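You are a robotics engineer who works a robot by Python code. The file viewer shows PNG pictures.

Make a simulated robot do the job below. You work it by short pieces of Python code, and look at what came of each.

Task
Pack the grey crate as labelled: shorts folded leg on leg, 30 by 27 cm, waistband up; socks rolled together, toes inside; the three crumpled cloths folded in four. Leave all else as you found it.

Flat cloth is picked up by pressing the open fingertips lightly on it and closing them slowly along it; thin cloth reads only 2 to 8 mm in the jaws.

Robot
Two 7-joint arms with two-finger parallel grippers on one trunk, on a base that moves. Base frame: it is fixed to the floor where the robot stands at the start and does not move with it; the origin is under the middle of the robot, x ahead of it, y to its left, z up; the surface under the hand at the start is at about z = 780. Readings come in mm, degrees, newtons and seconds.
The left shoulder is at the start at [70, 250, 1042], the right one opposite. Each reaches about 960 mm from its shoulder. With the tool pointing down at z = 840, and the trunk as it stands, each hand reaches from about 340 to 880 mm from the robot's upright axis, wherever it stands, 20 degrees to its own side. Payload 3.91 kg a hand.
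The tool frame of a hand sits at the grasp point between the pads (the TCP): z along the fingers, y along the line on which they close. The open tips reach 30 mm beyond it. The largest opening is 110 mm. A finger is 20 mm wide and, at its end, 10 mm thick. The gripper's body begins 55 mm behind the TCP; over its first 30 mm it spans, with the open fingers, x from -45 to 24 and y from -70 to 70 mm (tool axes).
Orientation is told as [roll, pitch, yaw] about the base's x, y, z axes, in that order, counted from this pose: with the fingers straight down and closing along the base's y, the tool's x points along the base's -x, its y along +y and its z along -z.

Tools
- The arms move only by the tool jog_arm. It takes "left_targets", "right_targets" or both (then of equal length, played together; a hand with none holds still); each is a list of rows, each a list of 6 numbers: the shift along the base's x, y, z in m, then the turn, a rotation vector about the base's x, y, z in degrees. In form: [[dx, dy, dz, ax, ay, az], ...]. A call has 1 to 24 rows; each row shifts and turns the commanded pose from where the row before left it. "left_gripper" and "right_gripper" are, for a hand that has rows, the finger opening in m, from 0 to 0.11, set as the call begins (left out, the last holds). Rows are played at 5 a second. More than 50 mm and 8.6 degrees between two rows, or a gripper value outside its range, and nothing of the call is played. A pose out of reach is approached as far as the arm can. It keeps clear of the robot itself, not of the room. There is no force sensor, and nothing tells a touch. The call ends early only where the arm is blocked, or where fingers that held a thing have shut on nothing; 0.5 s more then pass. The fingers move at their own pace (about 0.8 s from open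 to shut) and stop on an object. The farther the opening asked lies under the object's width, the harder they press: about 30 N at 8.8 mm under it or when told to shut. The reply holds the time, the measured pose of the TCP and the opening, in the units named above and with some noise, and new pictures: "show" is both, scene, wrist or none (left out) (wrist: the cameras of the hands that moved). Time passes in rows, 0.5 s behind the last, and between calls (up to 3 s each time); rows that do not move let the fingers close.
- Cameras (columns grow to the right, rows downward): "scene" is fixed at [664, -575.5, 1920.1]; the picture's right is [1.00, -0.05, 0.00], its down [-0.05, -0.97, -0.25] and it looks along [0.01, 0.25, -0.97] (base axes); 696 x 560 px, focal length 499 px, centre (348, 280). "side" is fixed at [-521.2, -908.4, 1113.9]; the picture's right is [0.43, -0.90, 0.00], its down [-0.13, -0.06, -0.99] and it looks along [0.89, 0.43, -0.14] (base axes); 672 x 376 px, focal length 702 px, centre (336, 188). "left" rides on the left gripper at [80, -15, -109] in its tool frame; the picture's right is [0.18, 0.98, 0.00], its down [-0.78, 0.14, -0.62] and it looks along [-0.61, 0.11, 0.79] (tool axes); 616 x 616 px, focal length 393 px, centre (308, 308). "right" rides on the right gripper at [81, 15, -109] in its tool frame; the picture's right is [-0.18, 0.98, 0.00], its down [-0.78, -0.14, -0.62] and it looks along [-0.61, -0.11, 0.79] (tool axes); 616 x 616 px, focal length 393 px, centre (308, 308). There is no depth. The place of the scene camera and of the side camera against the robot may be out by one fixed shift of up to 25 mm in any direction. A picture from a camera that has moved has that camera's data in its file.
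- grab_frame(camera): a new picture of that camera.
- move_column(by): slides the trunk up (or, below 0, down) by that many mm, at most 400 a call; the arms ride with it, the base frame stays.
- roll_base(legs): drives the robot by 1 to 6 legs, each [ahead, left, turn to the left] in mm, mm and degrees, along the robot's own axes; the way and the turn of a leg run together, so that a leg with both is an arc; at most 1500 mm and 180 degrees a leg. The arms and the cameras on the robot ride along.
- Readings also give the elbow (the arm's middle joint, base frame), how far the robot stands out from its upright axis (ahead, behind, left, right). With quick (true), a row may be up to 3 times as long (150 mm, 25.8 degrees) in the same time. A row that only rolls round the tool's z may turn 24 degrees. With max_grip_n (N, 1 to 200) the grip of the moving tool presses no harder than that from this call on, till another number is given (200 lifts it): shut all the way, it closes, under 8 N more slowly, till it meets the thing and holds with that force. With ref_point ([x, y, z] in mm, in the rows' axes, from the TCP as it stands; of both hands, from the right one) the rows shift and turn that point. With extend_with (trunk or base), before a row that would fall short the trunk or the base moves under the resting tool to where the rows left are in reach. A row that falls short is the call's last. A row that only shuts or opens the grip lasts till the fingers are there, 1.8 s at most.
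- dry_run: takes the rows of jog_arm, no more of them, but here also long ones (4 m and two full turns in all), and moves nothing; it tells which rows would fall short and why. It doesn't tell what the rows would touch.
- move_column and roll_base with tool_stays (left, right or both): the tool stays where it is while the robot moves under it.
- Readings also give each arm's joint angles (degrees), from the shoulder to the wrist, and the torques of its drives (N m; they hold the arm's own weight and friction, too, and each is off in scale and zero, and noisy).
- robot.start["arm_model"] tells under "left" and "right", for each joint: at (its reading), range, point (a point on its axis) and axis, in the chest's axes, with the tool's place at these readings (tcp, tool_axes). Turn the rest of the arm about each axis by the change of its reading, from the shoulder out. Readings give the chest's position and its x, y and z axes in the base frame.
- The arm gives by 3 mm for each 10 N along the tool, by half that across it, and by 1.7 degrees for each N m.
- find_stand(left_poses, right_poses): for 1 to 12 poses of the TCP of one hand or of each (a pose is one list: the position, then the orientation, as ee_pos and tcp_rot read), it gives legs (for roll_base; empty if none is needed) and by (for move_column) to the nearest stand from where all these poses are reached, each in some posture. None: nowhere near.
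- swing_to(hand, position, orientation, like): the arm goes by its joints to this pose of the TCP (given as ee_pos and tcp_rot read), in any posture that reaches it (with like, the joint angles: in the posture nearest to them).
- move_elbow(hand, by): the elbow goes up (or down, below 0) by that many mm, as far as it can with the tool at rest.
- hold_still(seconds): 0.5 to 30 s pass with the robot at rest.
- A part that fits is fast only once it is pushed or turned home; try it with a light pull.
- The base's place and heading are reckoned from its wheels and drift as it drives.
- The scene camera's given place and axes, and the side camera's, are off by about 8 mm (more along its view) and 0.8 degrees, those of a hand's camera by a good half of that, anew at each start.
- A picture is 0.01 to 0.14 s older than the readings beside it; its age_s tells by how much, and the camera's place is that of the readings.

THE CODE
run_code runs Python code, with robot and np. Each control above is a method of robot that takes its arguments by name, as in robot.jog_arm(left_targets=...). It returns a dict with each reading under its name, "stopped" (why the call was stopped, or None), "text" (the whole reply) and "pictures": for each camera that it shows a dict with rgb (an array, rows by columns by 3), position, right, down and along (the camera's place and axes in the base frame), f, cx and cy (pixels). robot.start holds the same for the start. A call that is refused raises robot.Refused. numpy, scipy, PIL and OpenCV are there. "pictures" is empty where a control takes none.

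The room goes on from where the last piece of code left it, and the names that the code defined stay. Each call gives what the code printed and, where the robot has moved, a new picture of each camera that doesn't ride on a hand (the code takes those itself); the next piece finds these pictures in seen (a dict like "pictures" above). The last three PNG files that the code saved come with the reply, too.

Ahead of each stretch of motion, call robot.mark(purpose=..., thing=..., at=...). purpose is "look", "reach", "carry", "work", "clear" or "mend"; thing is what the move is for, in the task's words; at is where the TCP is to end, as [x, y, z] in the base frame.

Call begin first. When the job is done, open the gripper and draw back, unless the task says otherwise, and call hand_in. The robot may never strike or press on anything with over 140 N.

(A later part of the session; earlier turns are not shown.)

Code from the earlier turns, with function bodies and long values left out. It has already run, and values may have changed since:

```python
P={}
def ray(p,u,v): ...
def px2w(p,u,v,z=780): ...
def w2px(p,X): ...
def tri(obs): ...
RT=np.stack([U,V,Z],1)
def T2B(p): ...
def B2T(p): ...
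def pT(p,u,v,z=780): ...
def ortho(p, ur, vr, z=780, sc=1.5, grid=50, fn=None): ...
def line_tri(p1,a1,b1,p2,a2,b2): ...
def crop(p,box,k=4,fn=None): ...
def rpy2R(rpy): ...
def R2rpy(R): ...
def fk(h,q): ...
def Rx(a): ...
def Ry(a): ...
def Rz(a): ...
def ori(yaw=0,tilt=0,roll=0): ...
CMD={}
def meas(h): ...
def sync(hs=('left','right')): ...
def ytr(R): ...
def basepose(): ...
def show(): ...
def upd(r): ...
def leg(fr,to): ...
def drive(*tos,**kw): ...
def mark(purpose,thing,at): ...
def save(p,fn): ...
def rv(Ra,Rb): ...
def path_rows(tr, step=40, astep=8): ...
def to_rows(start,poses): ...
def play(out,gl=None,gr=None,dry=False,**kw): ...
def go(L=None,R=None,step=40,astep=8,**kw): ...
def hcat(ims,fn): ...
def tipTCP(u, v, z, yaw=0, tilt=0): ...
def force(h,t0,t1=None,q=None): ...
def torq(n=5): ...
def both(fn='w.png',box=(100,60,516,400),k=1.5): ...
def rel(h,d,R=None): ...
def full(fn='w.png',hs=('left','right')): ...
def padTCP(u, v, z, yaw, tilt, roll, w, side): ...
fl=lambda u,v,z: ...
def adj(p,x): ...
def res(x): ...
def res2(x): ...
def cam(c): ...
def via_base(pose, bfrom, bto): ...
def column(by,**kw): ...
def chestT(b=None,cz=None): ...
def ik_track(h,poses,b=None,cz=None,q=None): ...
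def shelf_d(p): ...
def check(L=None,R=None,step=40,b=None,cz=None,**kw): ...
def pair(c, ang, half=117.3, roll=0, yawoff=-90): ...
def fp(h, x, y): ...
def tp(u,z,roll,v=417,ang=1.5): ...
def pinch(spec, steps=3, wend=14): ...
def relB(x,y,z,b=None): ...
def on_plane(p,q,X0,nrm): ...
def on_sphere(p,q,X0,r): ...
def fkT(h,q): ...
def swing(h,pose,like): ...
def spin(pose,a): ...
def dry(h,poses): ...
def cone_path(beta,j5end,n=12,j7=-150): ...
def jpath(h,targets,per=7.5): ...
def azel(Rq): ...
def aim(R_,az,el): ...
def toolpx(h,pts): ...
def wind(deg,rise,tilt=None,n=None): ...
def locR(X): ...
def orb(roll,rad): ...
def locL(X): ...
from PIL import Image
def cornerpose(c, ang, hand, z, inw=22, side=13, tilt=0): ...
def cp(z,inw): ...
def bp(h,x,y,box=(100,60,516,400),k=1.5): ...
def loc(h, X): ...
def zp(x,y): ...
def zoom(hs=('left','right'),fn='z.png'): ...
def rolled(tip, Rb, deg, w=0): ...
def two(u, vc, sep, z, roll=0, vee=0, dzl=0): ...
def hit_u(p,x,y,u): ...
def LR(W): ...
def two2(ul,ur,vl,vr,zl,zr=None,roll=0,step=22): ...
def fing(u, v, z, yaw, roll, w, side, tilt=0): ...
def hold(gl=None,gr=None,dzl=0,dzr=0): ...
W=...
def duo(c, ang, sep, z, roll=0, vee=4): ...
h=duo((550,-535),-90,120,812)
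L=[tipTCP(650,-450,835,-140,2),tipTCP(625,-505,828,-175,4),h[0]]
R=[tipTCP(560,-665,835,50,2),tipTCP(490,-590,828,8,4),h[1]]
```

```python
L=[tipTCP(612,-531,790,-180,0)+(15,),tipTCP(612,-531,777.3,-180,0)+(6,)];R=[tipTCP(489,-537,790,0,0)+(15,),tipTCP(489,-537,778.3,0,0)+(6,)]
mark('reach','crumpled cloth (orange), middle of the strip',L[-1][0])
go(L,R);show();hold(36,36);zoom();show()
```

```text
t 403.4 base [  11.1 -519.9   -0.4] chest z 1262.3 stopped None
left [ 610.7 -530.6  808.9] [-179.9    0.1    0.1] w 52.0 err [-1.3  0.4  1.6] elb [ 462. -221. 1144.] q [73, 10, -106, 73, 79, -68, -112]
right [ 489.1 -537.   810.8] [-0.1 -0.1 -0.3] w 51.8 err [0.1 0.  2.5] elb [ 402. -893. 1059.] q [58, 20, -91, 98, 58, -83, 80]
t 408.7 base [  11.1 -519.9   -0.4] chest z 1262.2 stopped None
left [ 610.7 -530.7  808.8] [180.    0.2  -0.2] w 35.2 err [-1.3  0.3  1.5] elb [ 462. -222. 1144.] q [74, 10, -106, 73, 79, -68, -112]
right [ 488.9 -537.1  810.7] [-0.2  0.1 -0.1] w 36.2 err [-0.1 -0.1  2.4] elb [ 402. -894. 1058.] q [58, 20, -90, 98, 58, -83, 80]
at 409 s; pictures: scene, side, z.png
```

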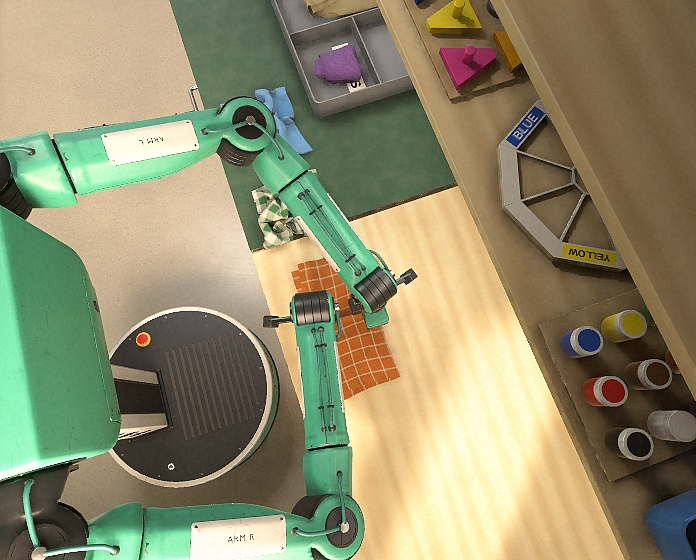

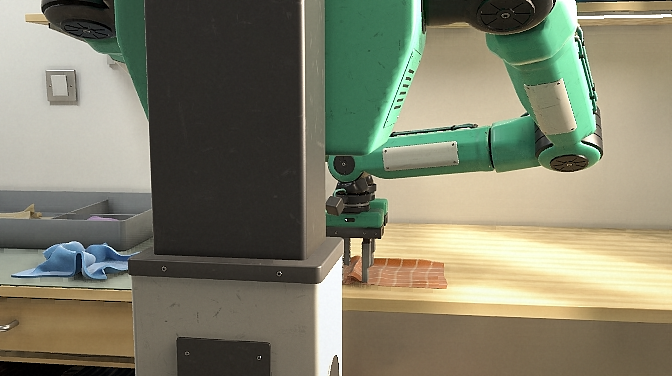

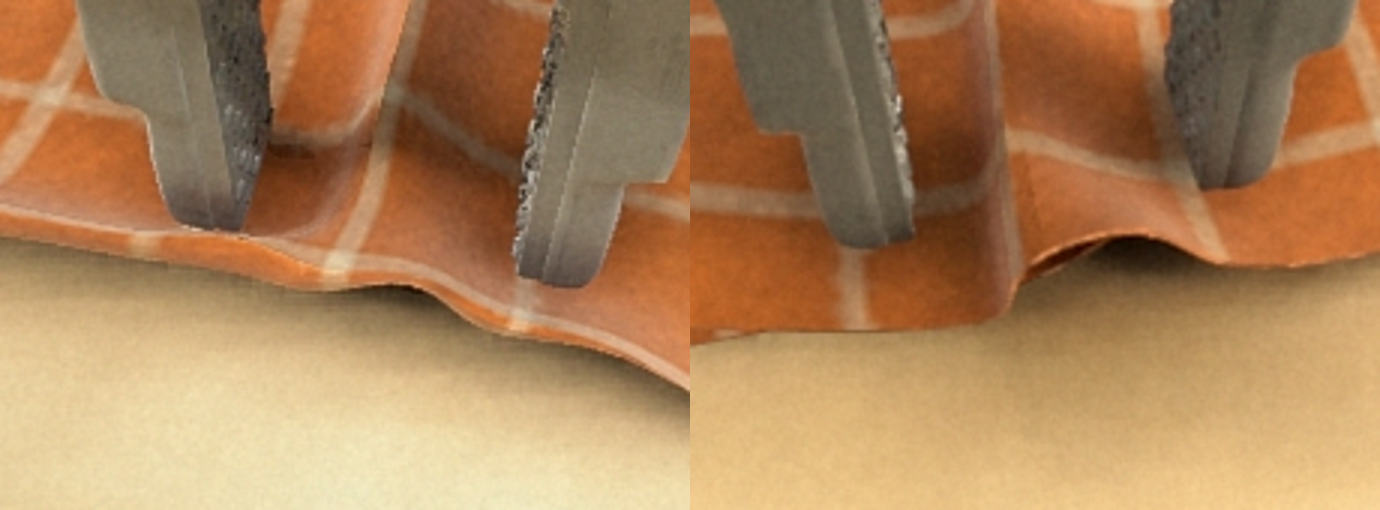

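```python
hold(18,18);hold(0,0);zoom();show()
```

```text
t 411.3 base [  11.1 -519.9   -0.4] chest z 1262.2 stopped None
left [ 610.7 -530.6  809. ] [179.7   0.3   0.4] w 2.6 err [-1.3  0.4  1.7] elb [ 462. -219. 1143.] q [73, 10, -106, 73, 79, -68, -112]
right [ 489.4 -537.4  810.7] [-0.3  0.  -0.2] w 3.0 err [ 0.4 -0.4  2.4] elb [ 402. -892. 1058.] q [58, 20, -90, 98, 58, -83, 80]
at 411 s; pictures: scene, side, z.png
```

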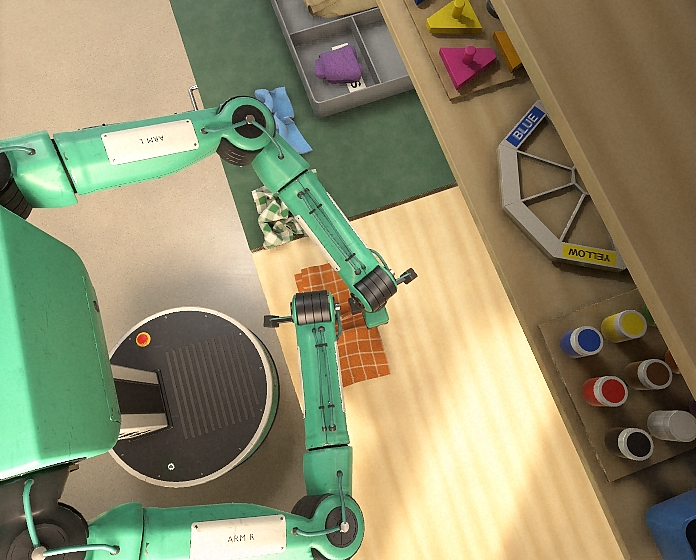

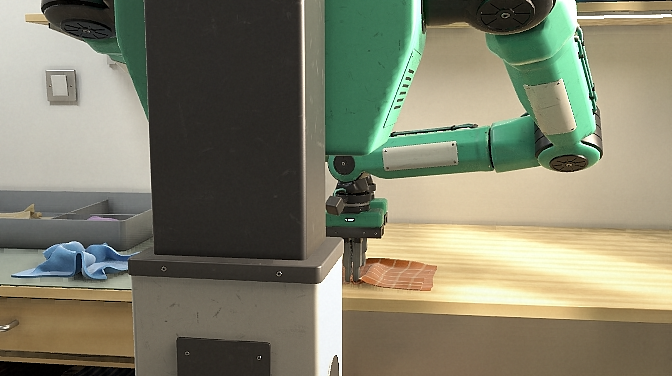

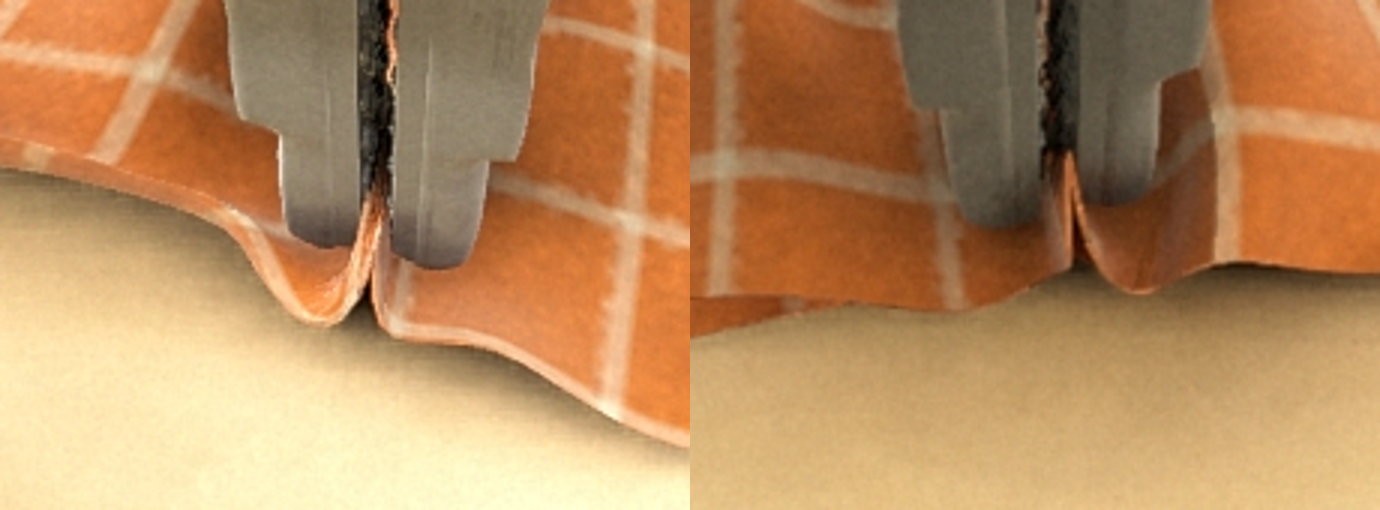

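```python
W=[duo((550,-534),-88,122,825,0,0)+[18],duo((550,-534),-85,122,925,0,2)+[28]]
for k in range(1,7): W.append(duo((550,-534+3*k),-85+85*k/6,122,925+(1008-925)*min(1,k/4),20*k/6,3)+[30])
check(*LR(W))
mark('carry','crumpled cloth (orange): second fold, to the crate',W[-1][0][0])
go(*LR(W));show();full()
ps=cam('side')
Image.fromarray(ps['rgb']).crop((280,120,440,280)).resize((800,800),Image.BICUBIC).save('z.png')
```

```text
left n 19 ikerr 0 shelf: elb 271 wr 160 cam 178 | elb vmin -220 zmin 1150 cam zmin 932 end [ 434.  -77. 1252.] | lim [81. 33. 42. 26. 75. 34. 61.] q [ 88.  32. -96. 118.  66. -81.  -1.]
right n 19 ikerr 0 shelf: elb 303 wr 271 cam 270 | elb vmin -957 zmin 1064 cam zmin 933 end [ 432. -957. 1223.] | lim [87. 44. 56. 27. 94. 18. 92.] q [ 83.  30. -91. 117.  64. -85.  -3.]
dry 19 every row is in reach
t 415.5 base [  11.1 -519.9   -0.4] chest z 1262.2 stopped None
left [ 538.8 -453.3 1037.4] [-91.1   2.7  20.3] w 2.6 err [-0.9  0.1  1.2] elb [ 433.  -76. 1251.] q [88, 32, -96, 119, 65, -82, -1]
right [ 540.  -578.4 1037.2] [ 91.2   2.6 -20.2] w 2.9 err [0.2 0.2 1. ] elb [ 433. -956. 1226.] q [84, 30, -91, 118, 64, -85, -2]
at 417 s; pictures: scene, side, w.png, z.png
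```

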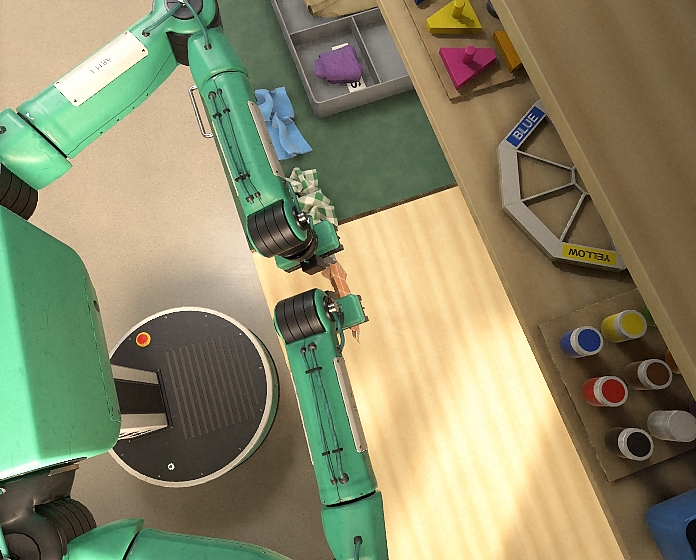

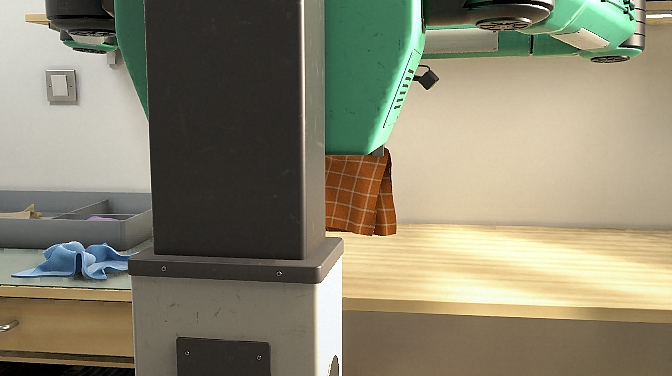

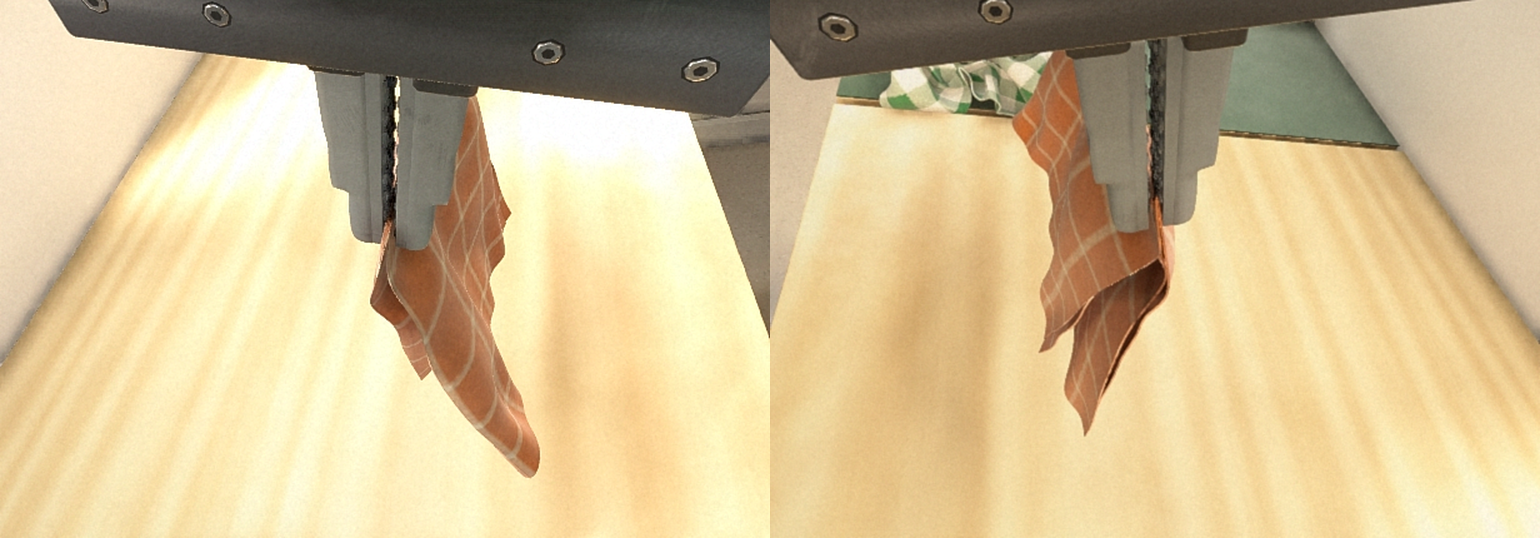

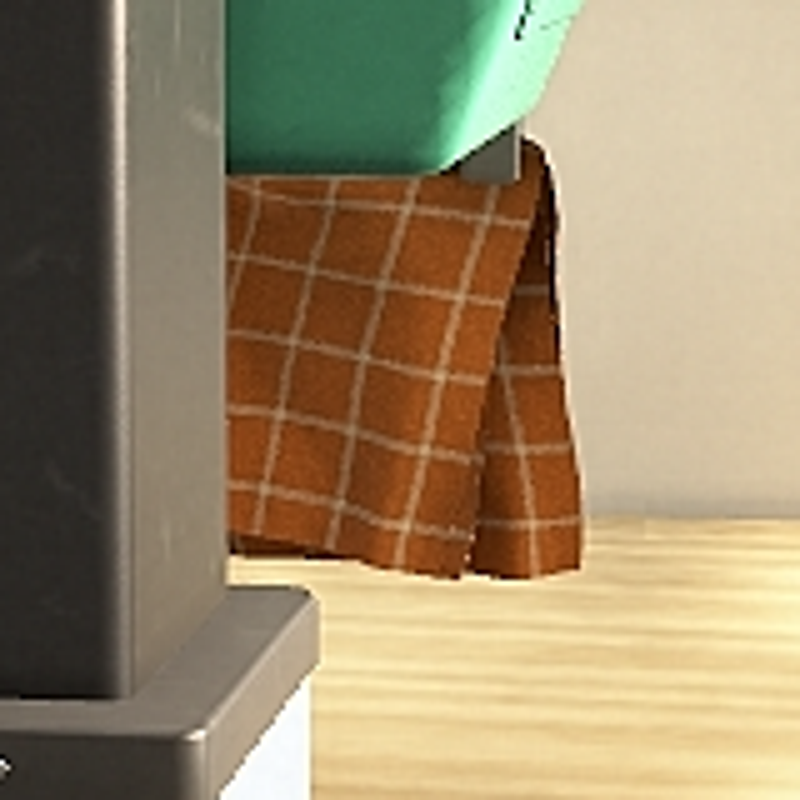

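```python
for h,xy in[('left',(532,476)),('left',(424,380)),('left',(510,212)),('right',(1087,435)),('right',(1042,352)),('right',(1013,125))]:
    print(h,xy,[pT(P[h],*fp(h,*xy),z)[:2].round() for z in(850,865)])
for xy in[(463,578),(582,570),(230,535),(230,552)]:
    print(xy,hit_u(ps,280+xy[0]/5,120+xy[1]/5,548).round())
X,e=tri([(ps,280+582/5,120+570/5),(P['right'],*fp('right',1087,435))]);print(B2T(X).round(),e)
X,e=tri([(ps,280+463/5,120+578/5),(P['right'],*fp('right',1042,352))]);print(B2T(X).round(),e)
X,e=tri([(P['left'],*fp('left',532,476)),(P['right'],*fp('right',1013,125))]);print(B2T(X).round(),e)
```

```text
left (532, 476) [array([ 527., -415.]), array([ 525., -412.])]
left (424, 380) [array([ 586., -454.]), array([ 581., -450.])]
left (510, 212) [array([ 539., -568.]), array([ 537., -557.])]
right (1087, 435) [array([ 564., -610.]), array([ 560., -613.])]
right (1042, 352) [array([ 542., -566.]), array([ 539., -571.])]
right (1013, 125) [array([ 525., -389.]), array([ 523., -404.])]
(463, 578) [ 548. -577.  854.]
(582, 570) [ 548. -622.  858.]
(230, 535) [ 548. -488.  869.]
(230, 552) [ 548. -488.  862.]
[ 562. -616.  856.] [array([-2.5, -0.6]), array([-0.5, -9. ])]
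[ 541. -573.  857.] [array([-2.4, -0.9]), array([ 0.1, -7.6])]
[ 523. -411.  872.] [array([-2.3, -0.3]), array([-1.4, -0. ])]
at 417 s; pictures: none, as the robot has not moved
```

```python
def slope(tipR,sep,phi,phiR,adv=0):
    Rl=Rx(-phi)@ori(-90);Rr=Rx(-phiR)@ori(90)
    tl=np.array(tipR,float)+Rx(-phi)@np.array([0,sep,0.])+Rl[:,2]*adv
    return [(tl-Rl[:,2]*30,Rl),(np.array(tipR,float)-Rr[:,2]*30,Rr)]
tR=(550,-577,1022)
W=[slope(tR,122,ph,ph*.5)+[20] for ph in(12,24,36,47)]
check(*LR(W))
```

```text
left n 9 ikerr 0 shelf: elb 313 wr 198 cam 241 | elb vmin -70 zmin 1125 cam zmin 969 end [ 361.  -17. 1125.] | lim [ 83.  56.  53.  29.  67.  37. 131.] q [ 63.  42. -82. 104.  97. -45. -41.]
right n 9 ikerr 0 shelf: elb 270 wr 193 cam 208 | elb vmin -943 zmin 1232 cam zmin 1148 end [ 472. -850. 1261.] | lim [ 80.  37.  51.  32.  78.   8. 160.] q [  90.   14.  -96.   95.   86. -107.   -9.]
dry 9 every row is in reach
at 417 s; pictures: scene, side
```

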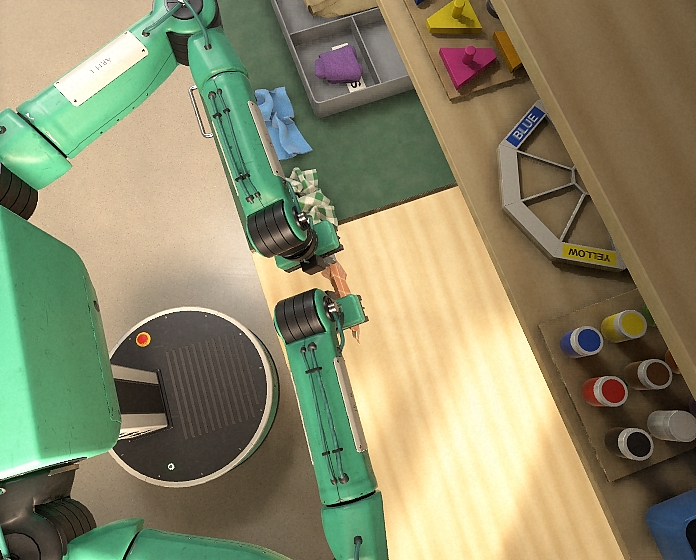

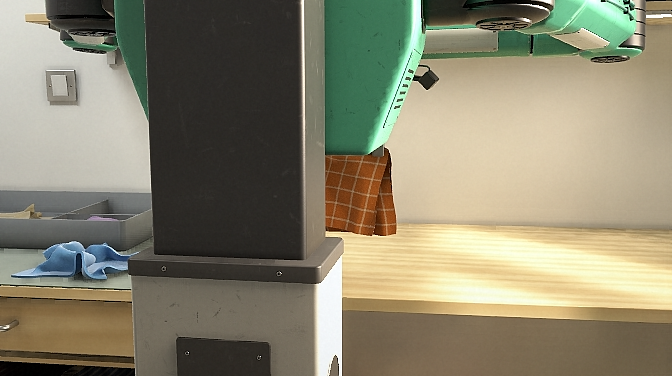

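```python
W=[slope((550,-577-50*ph/47,1008+14*min(1,ph/24)),122,ph,ph*.5)+[20] for ph in(12,24,36,47)]
mark('mend','crumpled cloth (orange): left grip off the middle',W[-1][0][0])
go(*LR(W))
def sidecrop(box=(320,120,480,290),k=5,fn='z.png'):
    I=Image.fromarray(cam('side')['rgb']).crop(box);I.resize((I.width*k,I.height*k),Image.BICUBIC).save(fn)
sidecrop(fn='z0.png')
hold(26);hold(26);show();full();sidecrop()
```

```text
t 420.9 base [  11.1 -519.9   -0.4] chest z 1265.0 stopped None
left [ 548.6 -522.5  954. ] [-90.2  47.1   0.3] w 25.4 err [-1.4 -0.6  0.8] elb [ 384.  -51. 1119.] q [64, 36, -83, 104, 91, -44, -34]
right [ 550.3 -614.1 1050.6] [ 89.9 -23.6  -0.5] w 2.9 err [0.3 0.9 1.1] elb [ 459. -893. 1298.] q [96, 20, -102, 101, 88, -102, -10]
at 421 s; pictures: scene, side, z0.png, w.png, z.png
```

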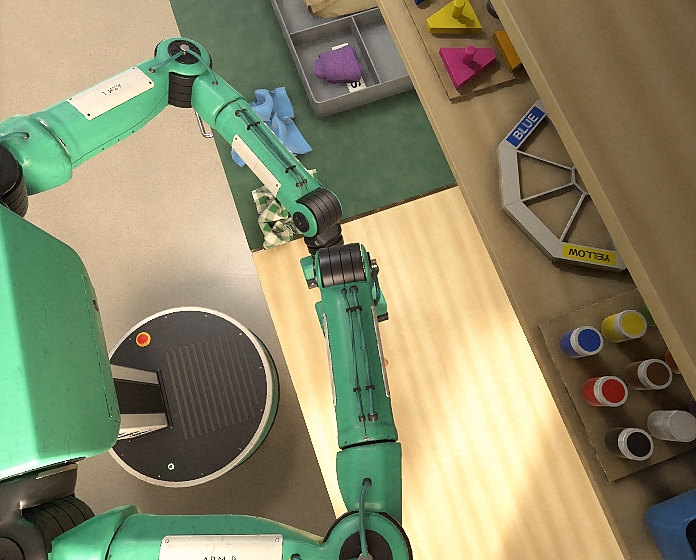

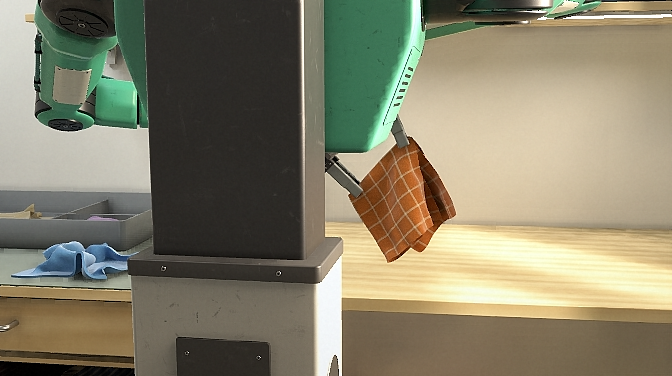

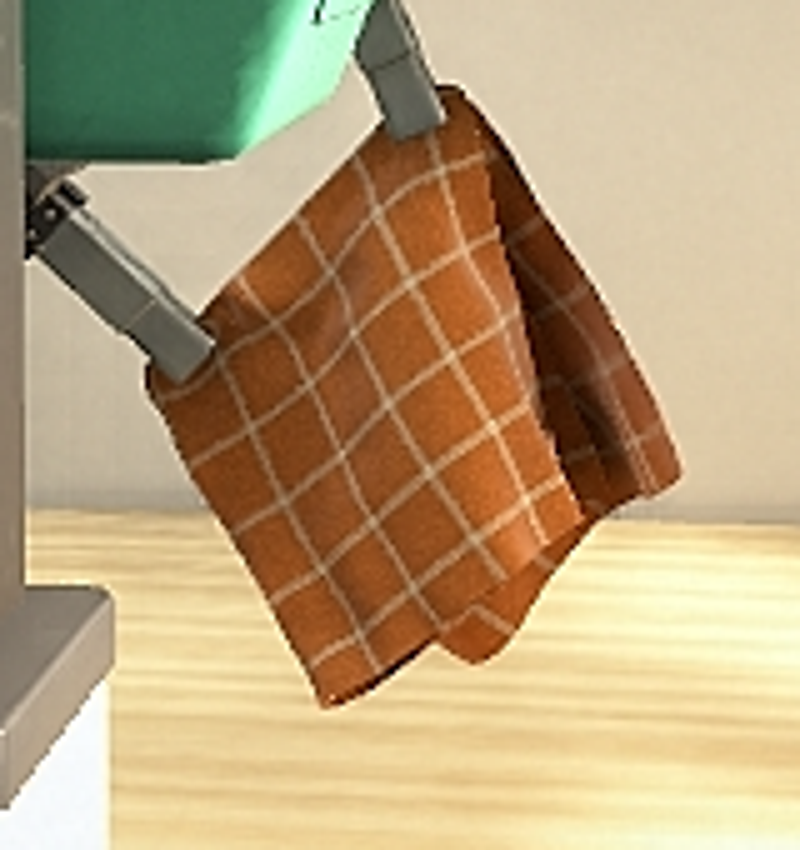

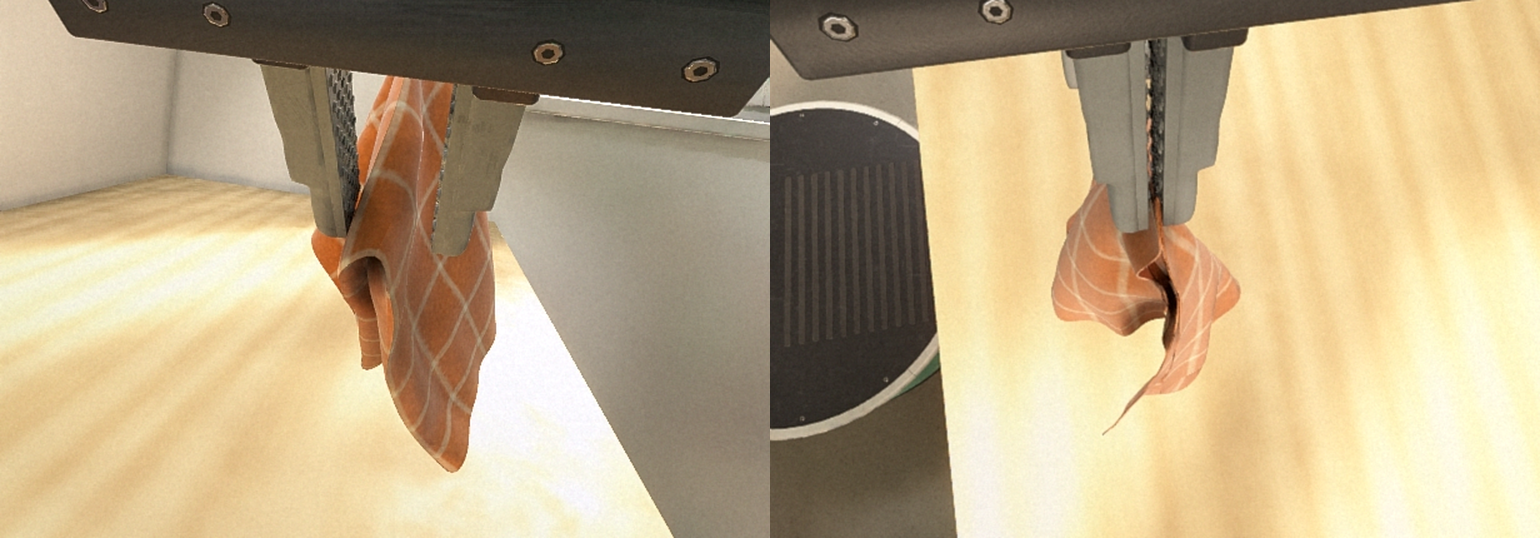

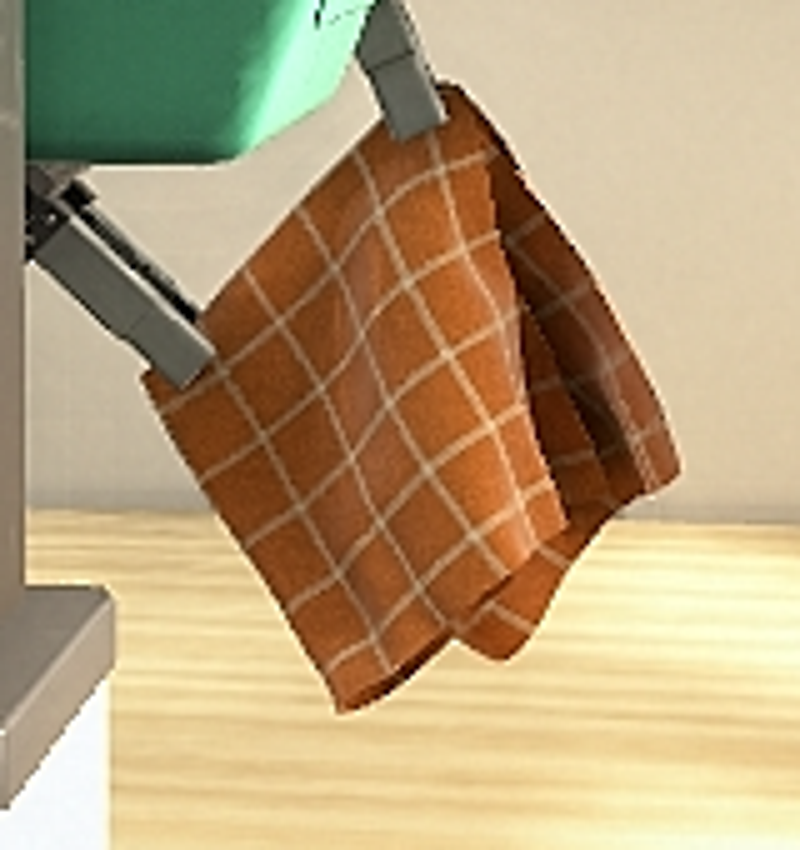

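```python
def hit_tool(h,x,y,xt):
    p,R=meas(h);o=R.T@(B2T(P[h]['position'])-p);d=R.T@(RT.T@ray(P[h],x,y));return (o+d*(xt-o[0])/d[0]).round(1)
cam('left')
Image.fromarray(P['left']['rgb']).crop((220,100,400,340)).rotate(180).resize((720,960),Image.BICUBIC).save('z.png')
for xy in[(368,253),(343,275),(385,265),(394,310),(385,360),(352,300),(365,330)]:
    print(xy,hit_tool('left',*fp('left',*xy),20))
for xy in[(375,185),(400,185),(412,205)]: print(xy,hit_tool('left',*fp('left',*xy),-3))
```

```text
(368, 253) [20.   4.5 18.5]
(343, 275) [20.  13.1 36.8]
(385, 265) [20.  -0.4 24.5]
(394, 310) [20.  -3.5 59.2]
(385, 360) [ 20.   -0.3 122.8]
(352, 300) [20.  11.3 56.8]
(365, 330) [20.   7.7 86.3]
(375, 185) [-3.   6.9 18.1]
(400, 185) [-3.  -0.9 16.1]
(412, 205) [-3.  -5.1 26.5]
at 421 s; pictures: z.png
```

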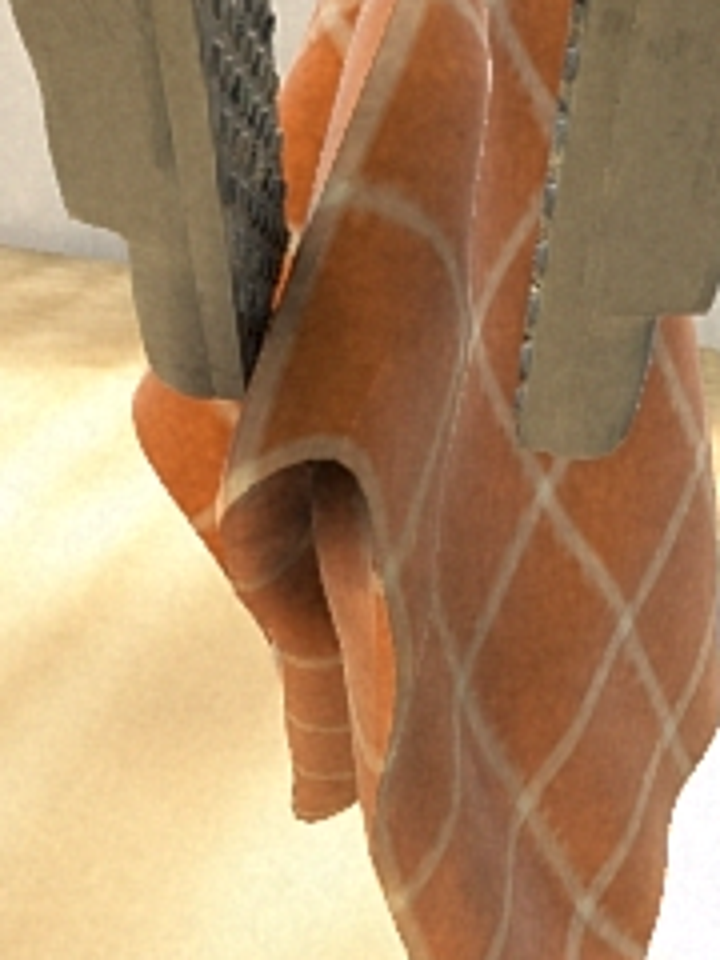

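```python
p0,Ra=CMD['left']
def slant(deg,yc,zc):
    Rn=Ra@Rx(deg);tip=p0+Ra@np.array([0,yc,zc]);return (tip-Rn[:,2]*30,Rn)
print(slant(50,2,33)[1][:,2].round(2),(Ra.T@slant(50,2,33)[1][:,2]).round(2))
L=[slant(15,3,30)+(8,),slant(50,2.5,33.5)+(8,)]
check(L,None)
mark('mend','crumpled cloth (orange): left grip off the middle',L[-1][0])
go(L,None,gl=44);zoom(('left',),'z0.png')
hold(20);hold(0);show();zoom(('left',),'w.png');sidecrop()
```

```text
[-0.8 -0.5 -0.4] [ 0.  -0.8  0.6]
left n 7 ikerr 0 shelf: elb 337 wr 216 cam 330 | elb vmin -209 zmin 1104 cam zmin 933 end [ 444. -209. 1104.] | lim [105.  35.  65.  47.  34.  16. 101.] q [ 65.  12. -81.  55. 130. -99. -71.]
dry 7 every row is in reach
t 433.9 base [  11.1 -519.9   -0.4] chest z 1262.1 stopped None
left [ 574.7 -532.   944.2] [-89.6  47.2 -50.3] w 2.7 err [-0.8  0.3  0.7] elb [ 443. -202. 1102.] q [66, 13, -81, 57, 130, -98, -70]
right [ 550.4 -614.5 1050.5] [ 89.9 -23.5  -0.5] w 2.9 err [0.4 0.6 1. ] elb [ 459. -893. 1297.] q [96, 20, -102, 102, 88, -102, -10]
at 434 s; pictures: scene, side, z0.png, w.png, z.png
```

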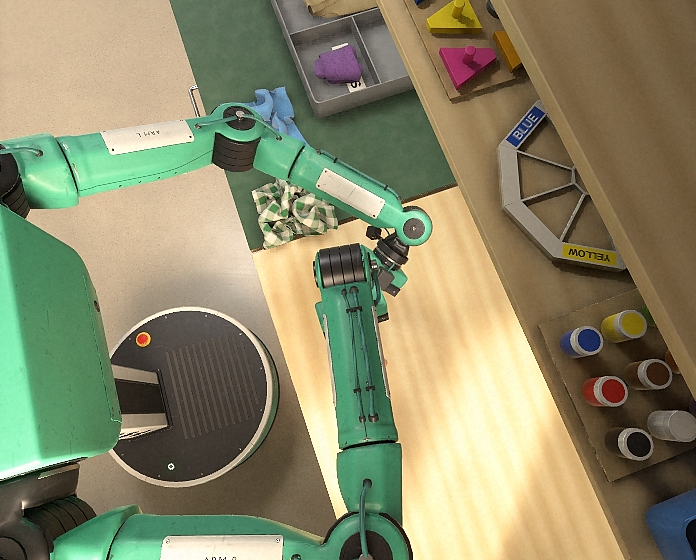

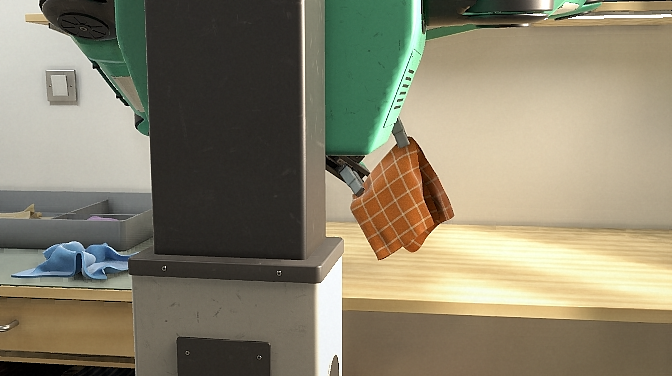

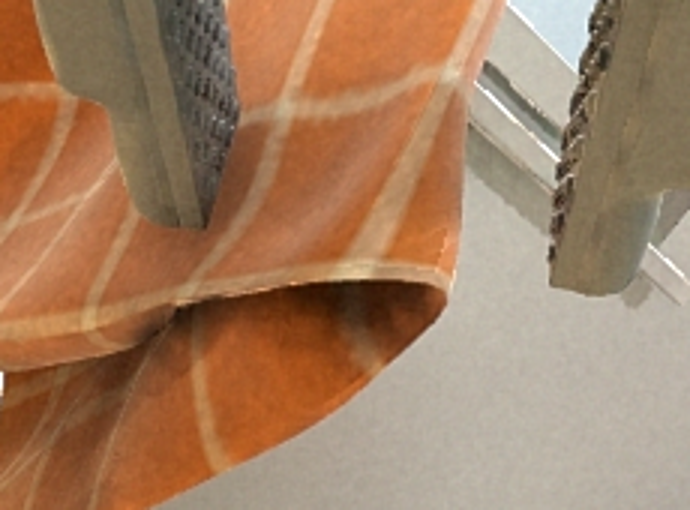

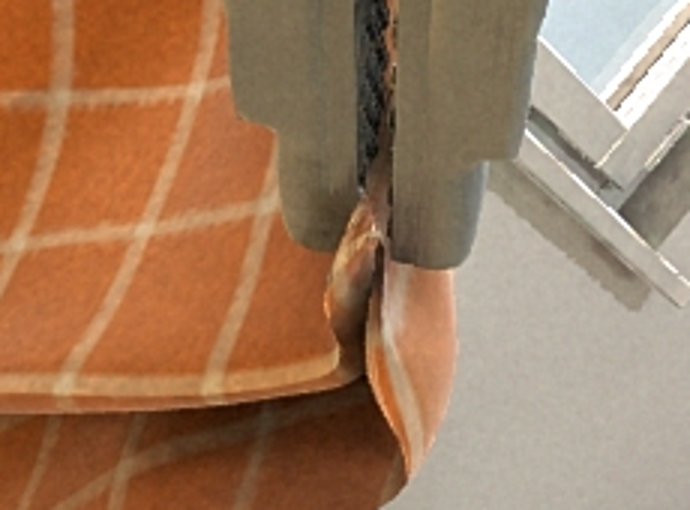

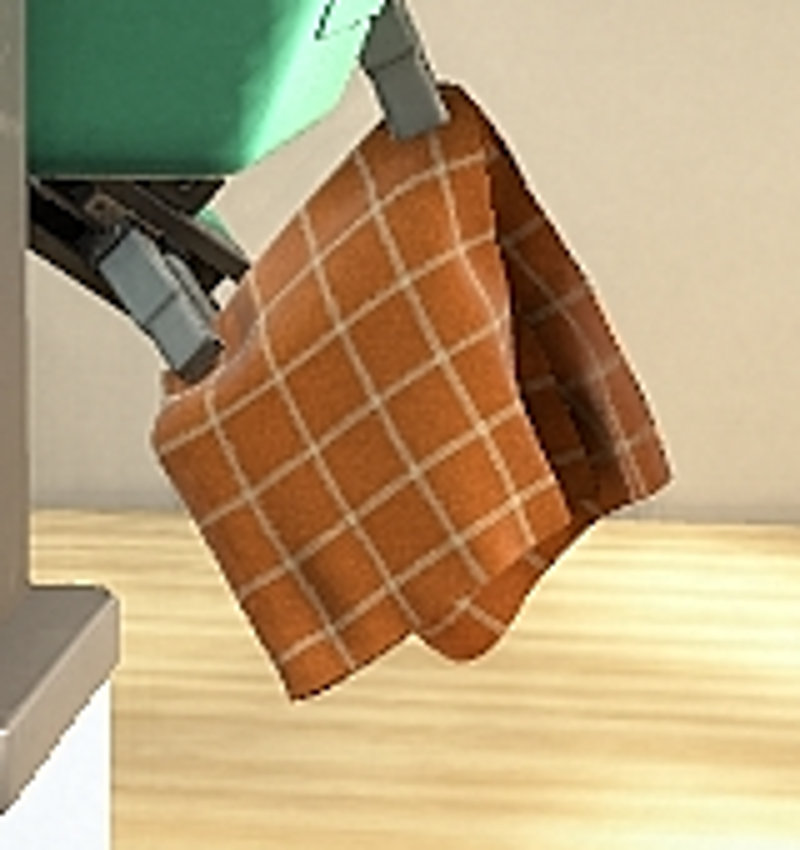

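```python
sepn=np.linalg.norm((meas('left')[0]+meas('left')[1][:,2]*30)-(meas('right')[0]+meas('right')[1][:,2]*30));print(sepn)
a=slope((550,-627,1020),123,36,18);a[0]=(a[0][0]+a[0][1][:,2]*30-(a[0][1]@Rx(20))[:,2]*30,a[0][1]@Rx(20))
W=[a+[15],slope((550,-627,1014),123,18,9)+[18],duo((550,-565),0,123,1008,0,2)+[18]]
mark('carry','crumpled cloth (orange): second fold, to the crate',W[-1][0][0])
go(*LR(W));show();full();sidecrop()
```

```text
121.93842268389858
t 436.8 base [  11.1 -519.9   -0.4] chest z 1262.3 stopped None
left [ 548.7 -503.3 1038.6] [-90.1   1.9   0.3] w 2.6 err [-1.3 -0.8  0.6] elb [ 460. -137. 1265.] q [91, 23, -96, 102, 89, -83, -10]
right [ 550.1 -627.7 1039.4] [90.1  1.8 -0.4] w 2.9 err [ 0.1 -0.2  1.4] elb [ 420. -981. 1261.] q [90, 34, -95, 108, 88, -84, -16]
at 437 s; pictures: scene, side, w.png, z.png
```

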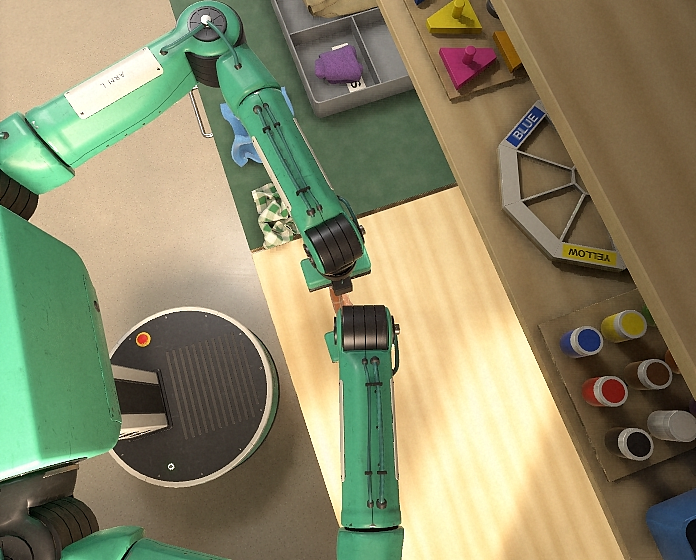

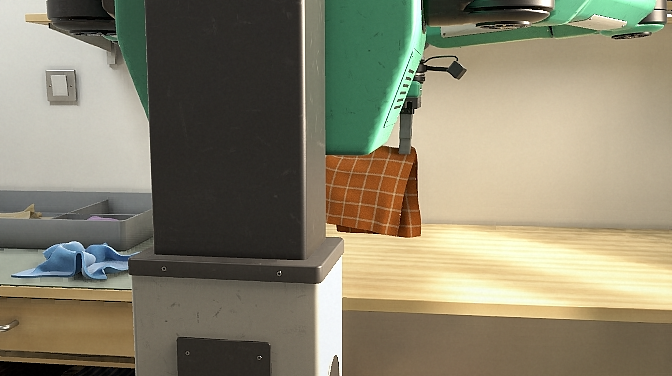

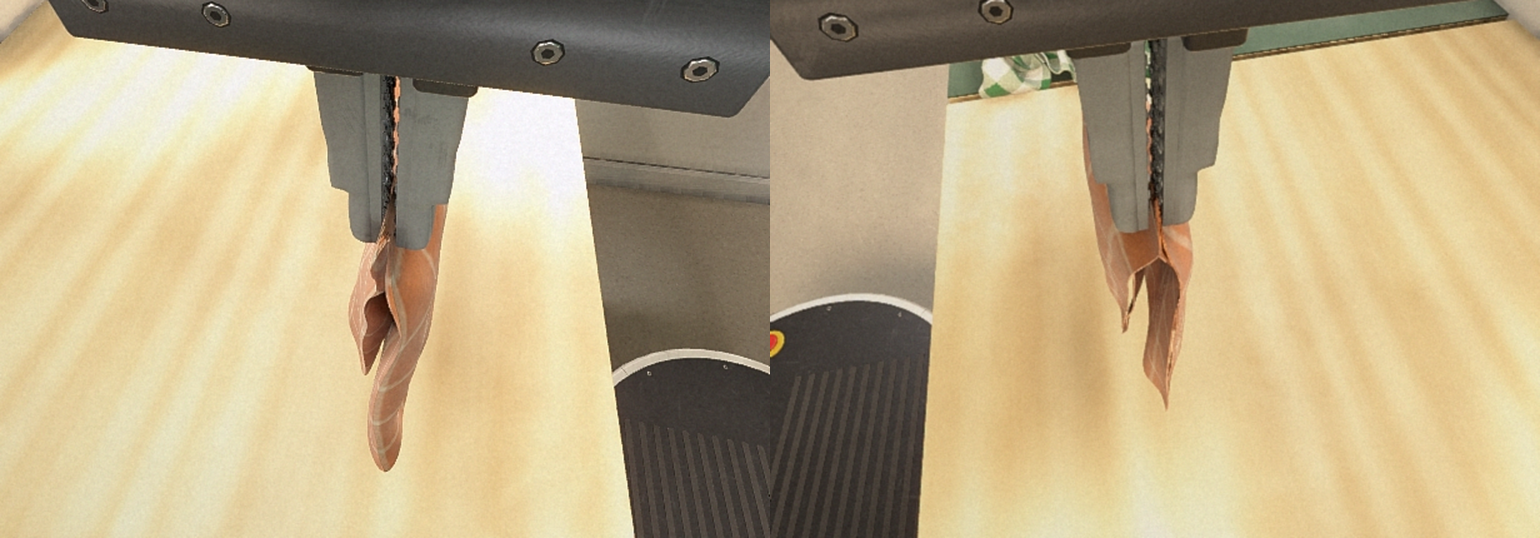

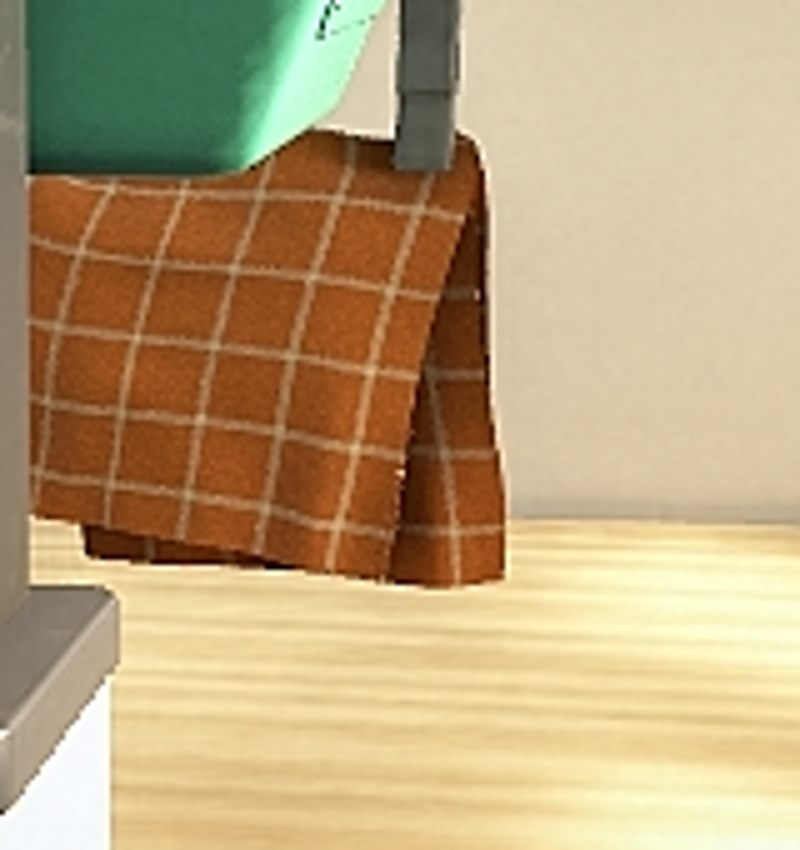

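```python
W=[duo((690,-555),0,123,985,14,2)+[35],duo((770,-550),0,123,950,14,2)+[25],duo((735,-550),0,123,915,14,2)+[15],duo((660,-550),0,123,845,20,2)+[20],duo((600,-550),0,123,793,28,2)+[15]]
check(*LR(W))
mark('mend','crumpled cloth (orange): halves askew',W[-1][0][0])
go(*LR(W));show();full()
ortho(cam('scene'),(520,820),(-720,-400),780,3,fn='o.png')
```

```text
left n 24 ikerr 0 shelf: elb 267 wr 101 cam 167 | elb vmin -206 zmin 1145 cam zmin 913 end [ 446. -149. 1145.] | lim [ 80.  35.  36.  47.  78.  34. 136.] q [  73.   21. -111.   97.   38.  -64.    7.]
right n 24 ikerr 0 shelf: elb 282 wr 101 cam 167 | elb vmin -971 zmin 1137 cam zmin 913 end [ 415. -948. 1137.] | lim [ 81.  42.  39.  41.  78.  33. 133.] q [  70.   29. -108.  101.   36.  -63.    2.]
dry 24 every row is in reach
t 442.9 base [  11.1 -519.9   -0.4] chest z 1262.6 stopped None
left [ 585.2 -487.4  819.3] [-91.    1.6  27.9] w 2.7 err [-0.8  0.  -0.2] elb [ 445. -147. 1144.] q [73, 21, -111, 98, 38, -65, 8]
right [ 586.1 -612.   820.2] [ 90.9   1.9 -28.1] w 2.9 err [0.2 0.5 0.7] elb [ 413. -951. 1135.] q [70, 29, -107, 102, 35, -64, 2]
at 443 s; pictures: scene, side, w.png, o.png
```

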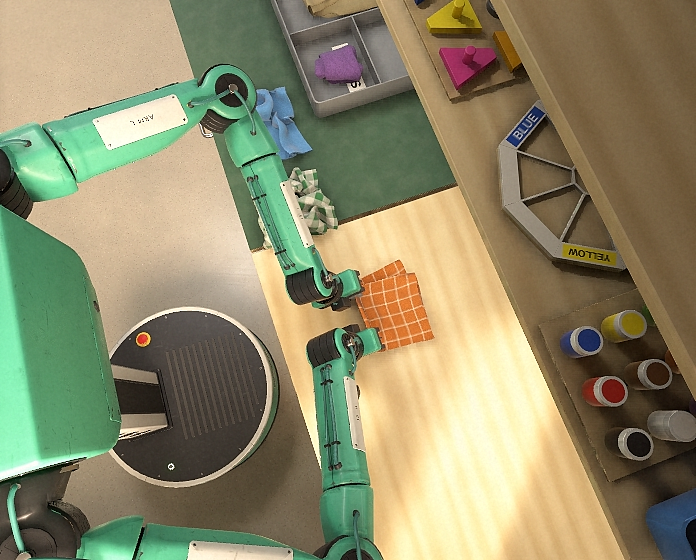

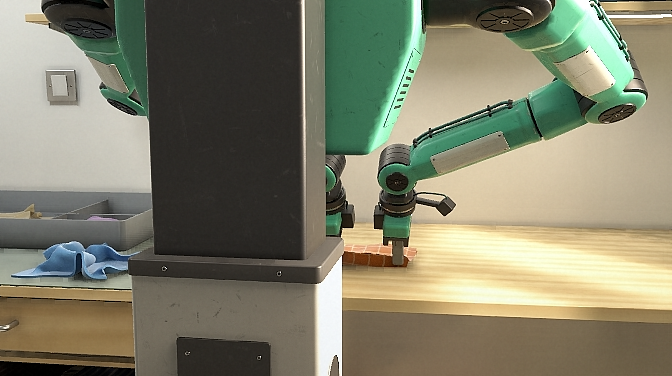

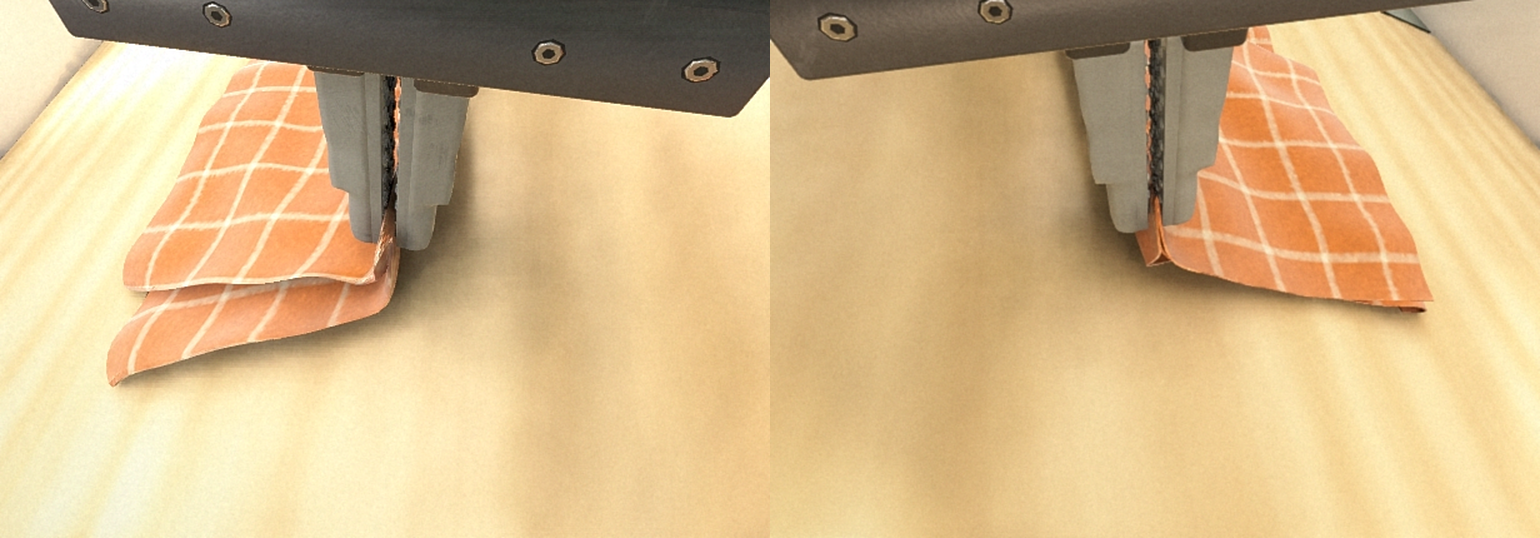

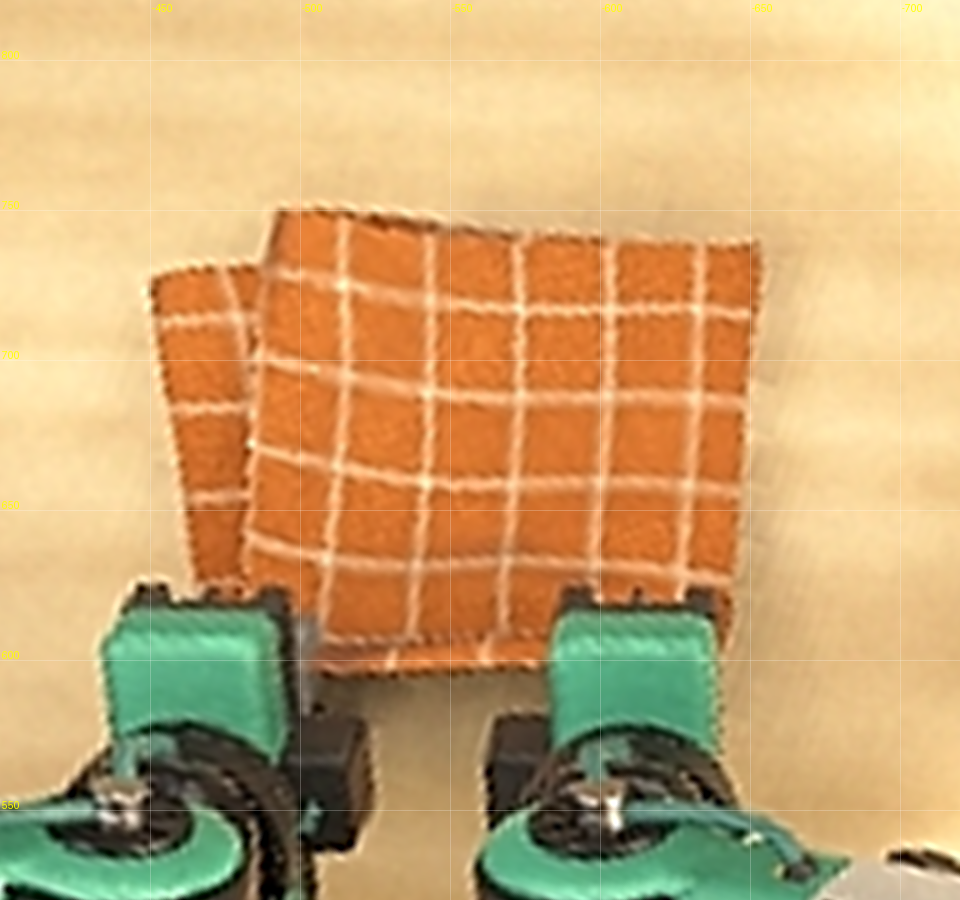

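```python
W=[duo((596,-550),0,123,793,26,2)+[4],duo((578,-550),0,123,793,18,2)+[10],duo((580,-550),0,135,830,8,2)+[20]]
mark('mend','crumpled cloth (orange): halves askew',(745,-508,850))
go(*LR(W),gl=14,gr=14)
L=[tipTCP(680,-455,835,-140,0),tipTCP(745,-500,825,-183,0)];R=[tipTCP(650,-635,835,90,0),tipTCP(705,-645,825,88,0)]
check(L,R);go(L,R,gl=40,gr=44);show();full()
ortho(cam('scene'),(520,820),(-720,-400),780,3,fn='o.png')
hcat([ortho(P['left'],(660,800),(-590,-420),781,4,grid=20),ortho(P['right'],(640,780),(-680,-540),781,4,grid=20)],'o2.png')
```

```text
left n 13 ikerr 0 shelf: elb 283 wr 214 cam 288 | elb vmin -281 zmin 1166 cam zmin 964 end [ 471. -281. 1166.] | lim [90. 25. 40. 40. 73. 44. 31.] q [  76.    2. -104.   42.   91.  -71. -141.]
right n 13 ikerr 0 shelf: elb 306 wr 220 cam 300 | elb vmin -948 zmin 1167 cam zmin 964 end [ 451. -886. 1167.] | lim [ 93.  42.  43.  49.  80.  44. 131.] q [  76.   19. -100.   64.   84.  -71.  -41.]
dry 13 every row is in reach
t 447.5 base [  11.1 -519.9   -0.4] chest z 1262.2 stopped None
left [ 744.  -499.8  854.6] [177.1   0.3   0.3] w 39.7 err [-1.   0.2 -0.4] elb [ 471. -272. 1166.] q [77, 3, -102, 44, 90, -71, -140]
right [ 704.9 -643.8  856.1] [88.  -0.  -0.2] w 43.8 err [-0.1  1.2  1.1] elb [ 450. -890. 1168.] q [76, 20, -100, 66, 83, -71, -40]
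at 448 s; pictures: scene, side, w.png, o.png, o2.png
```

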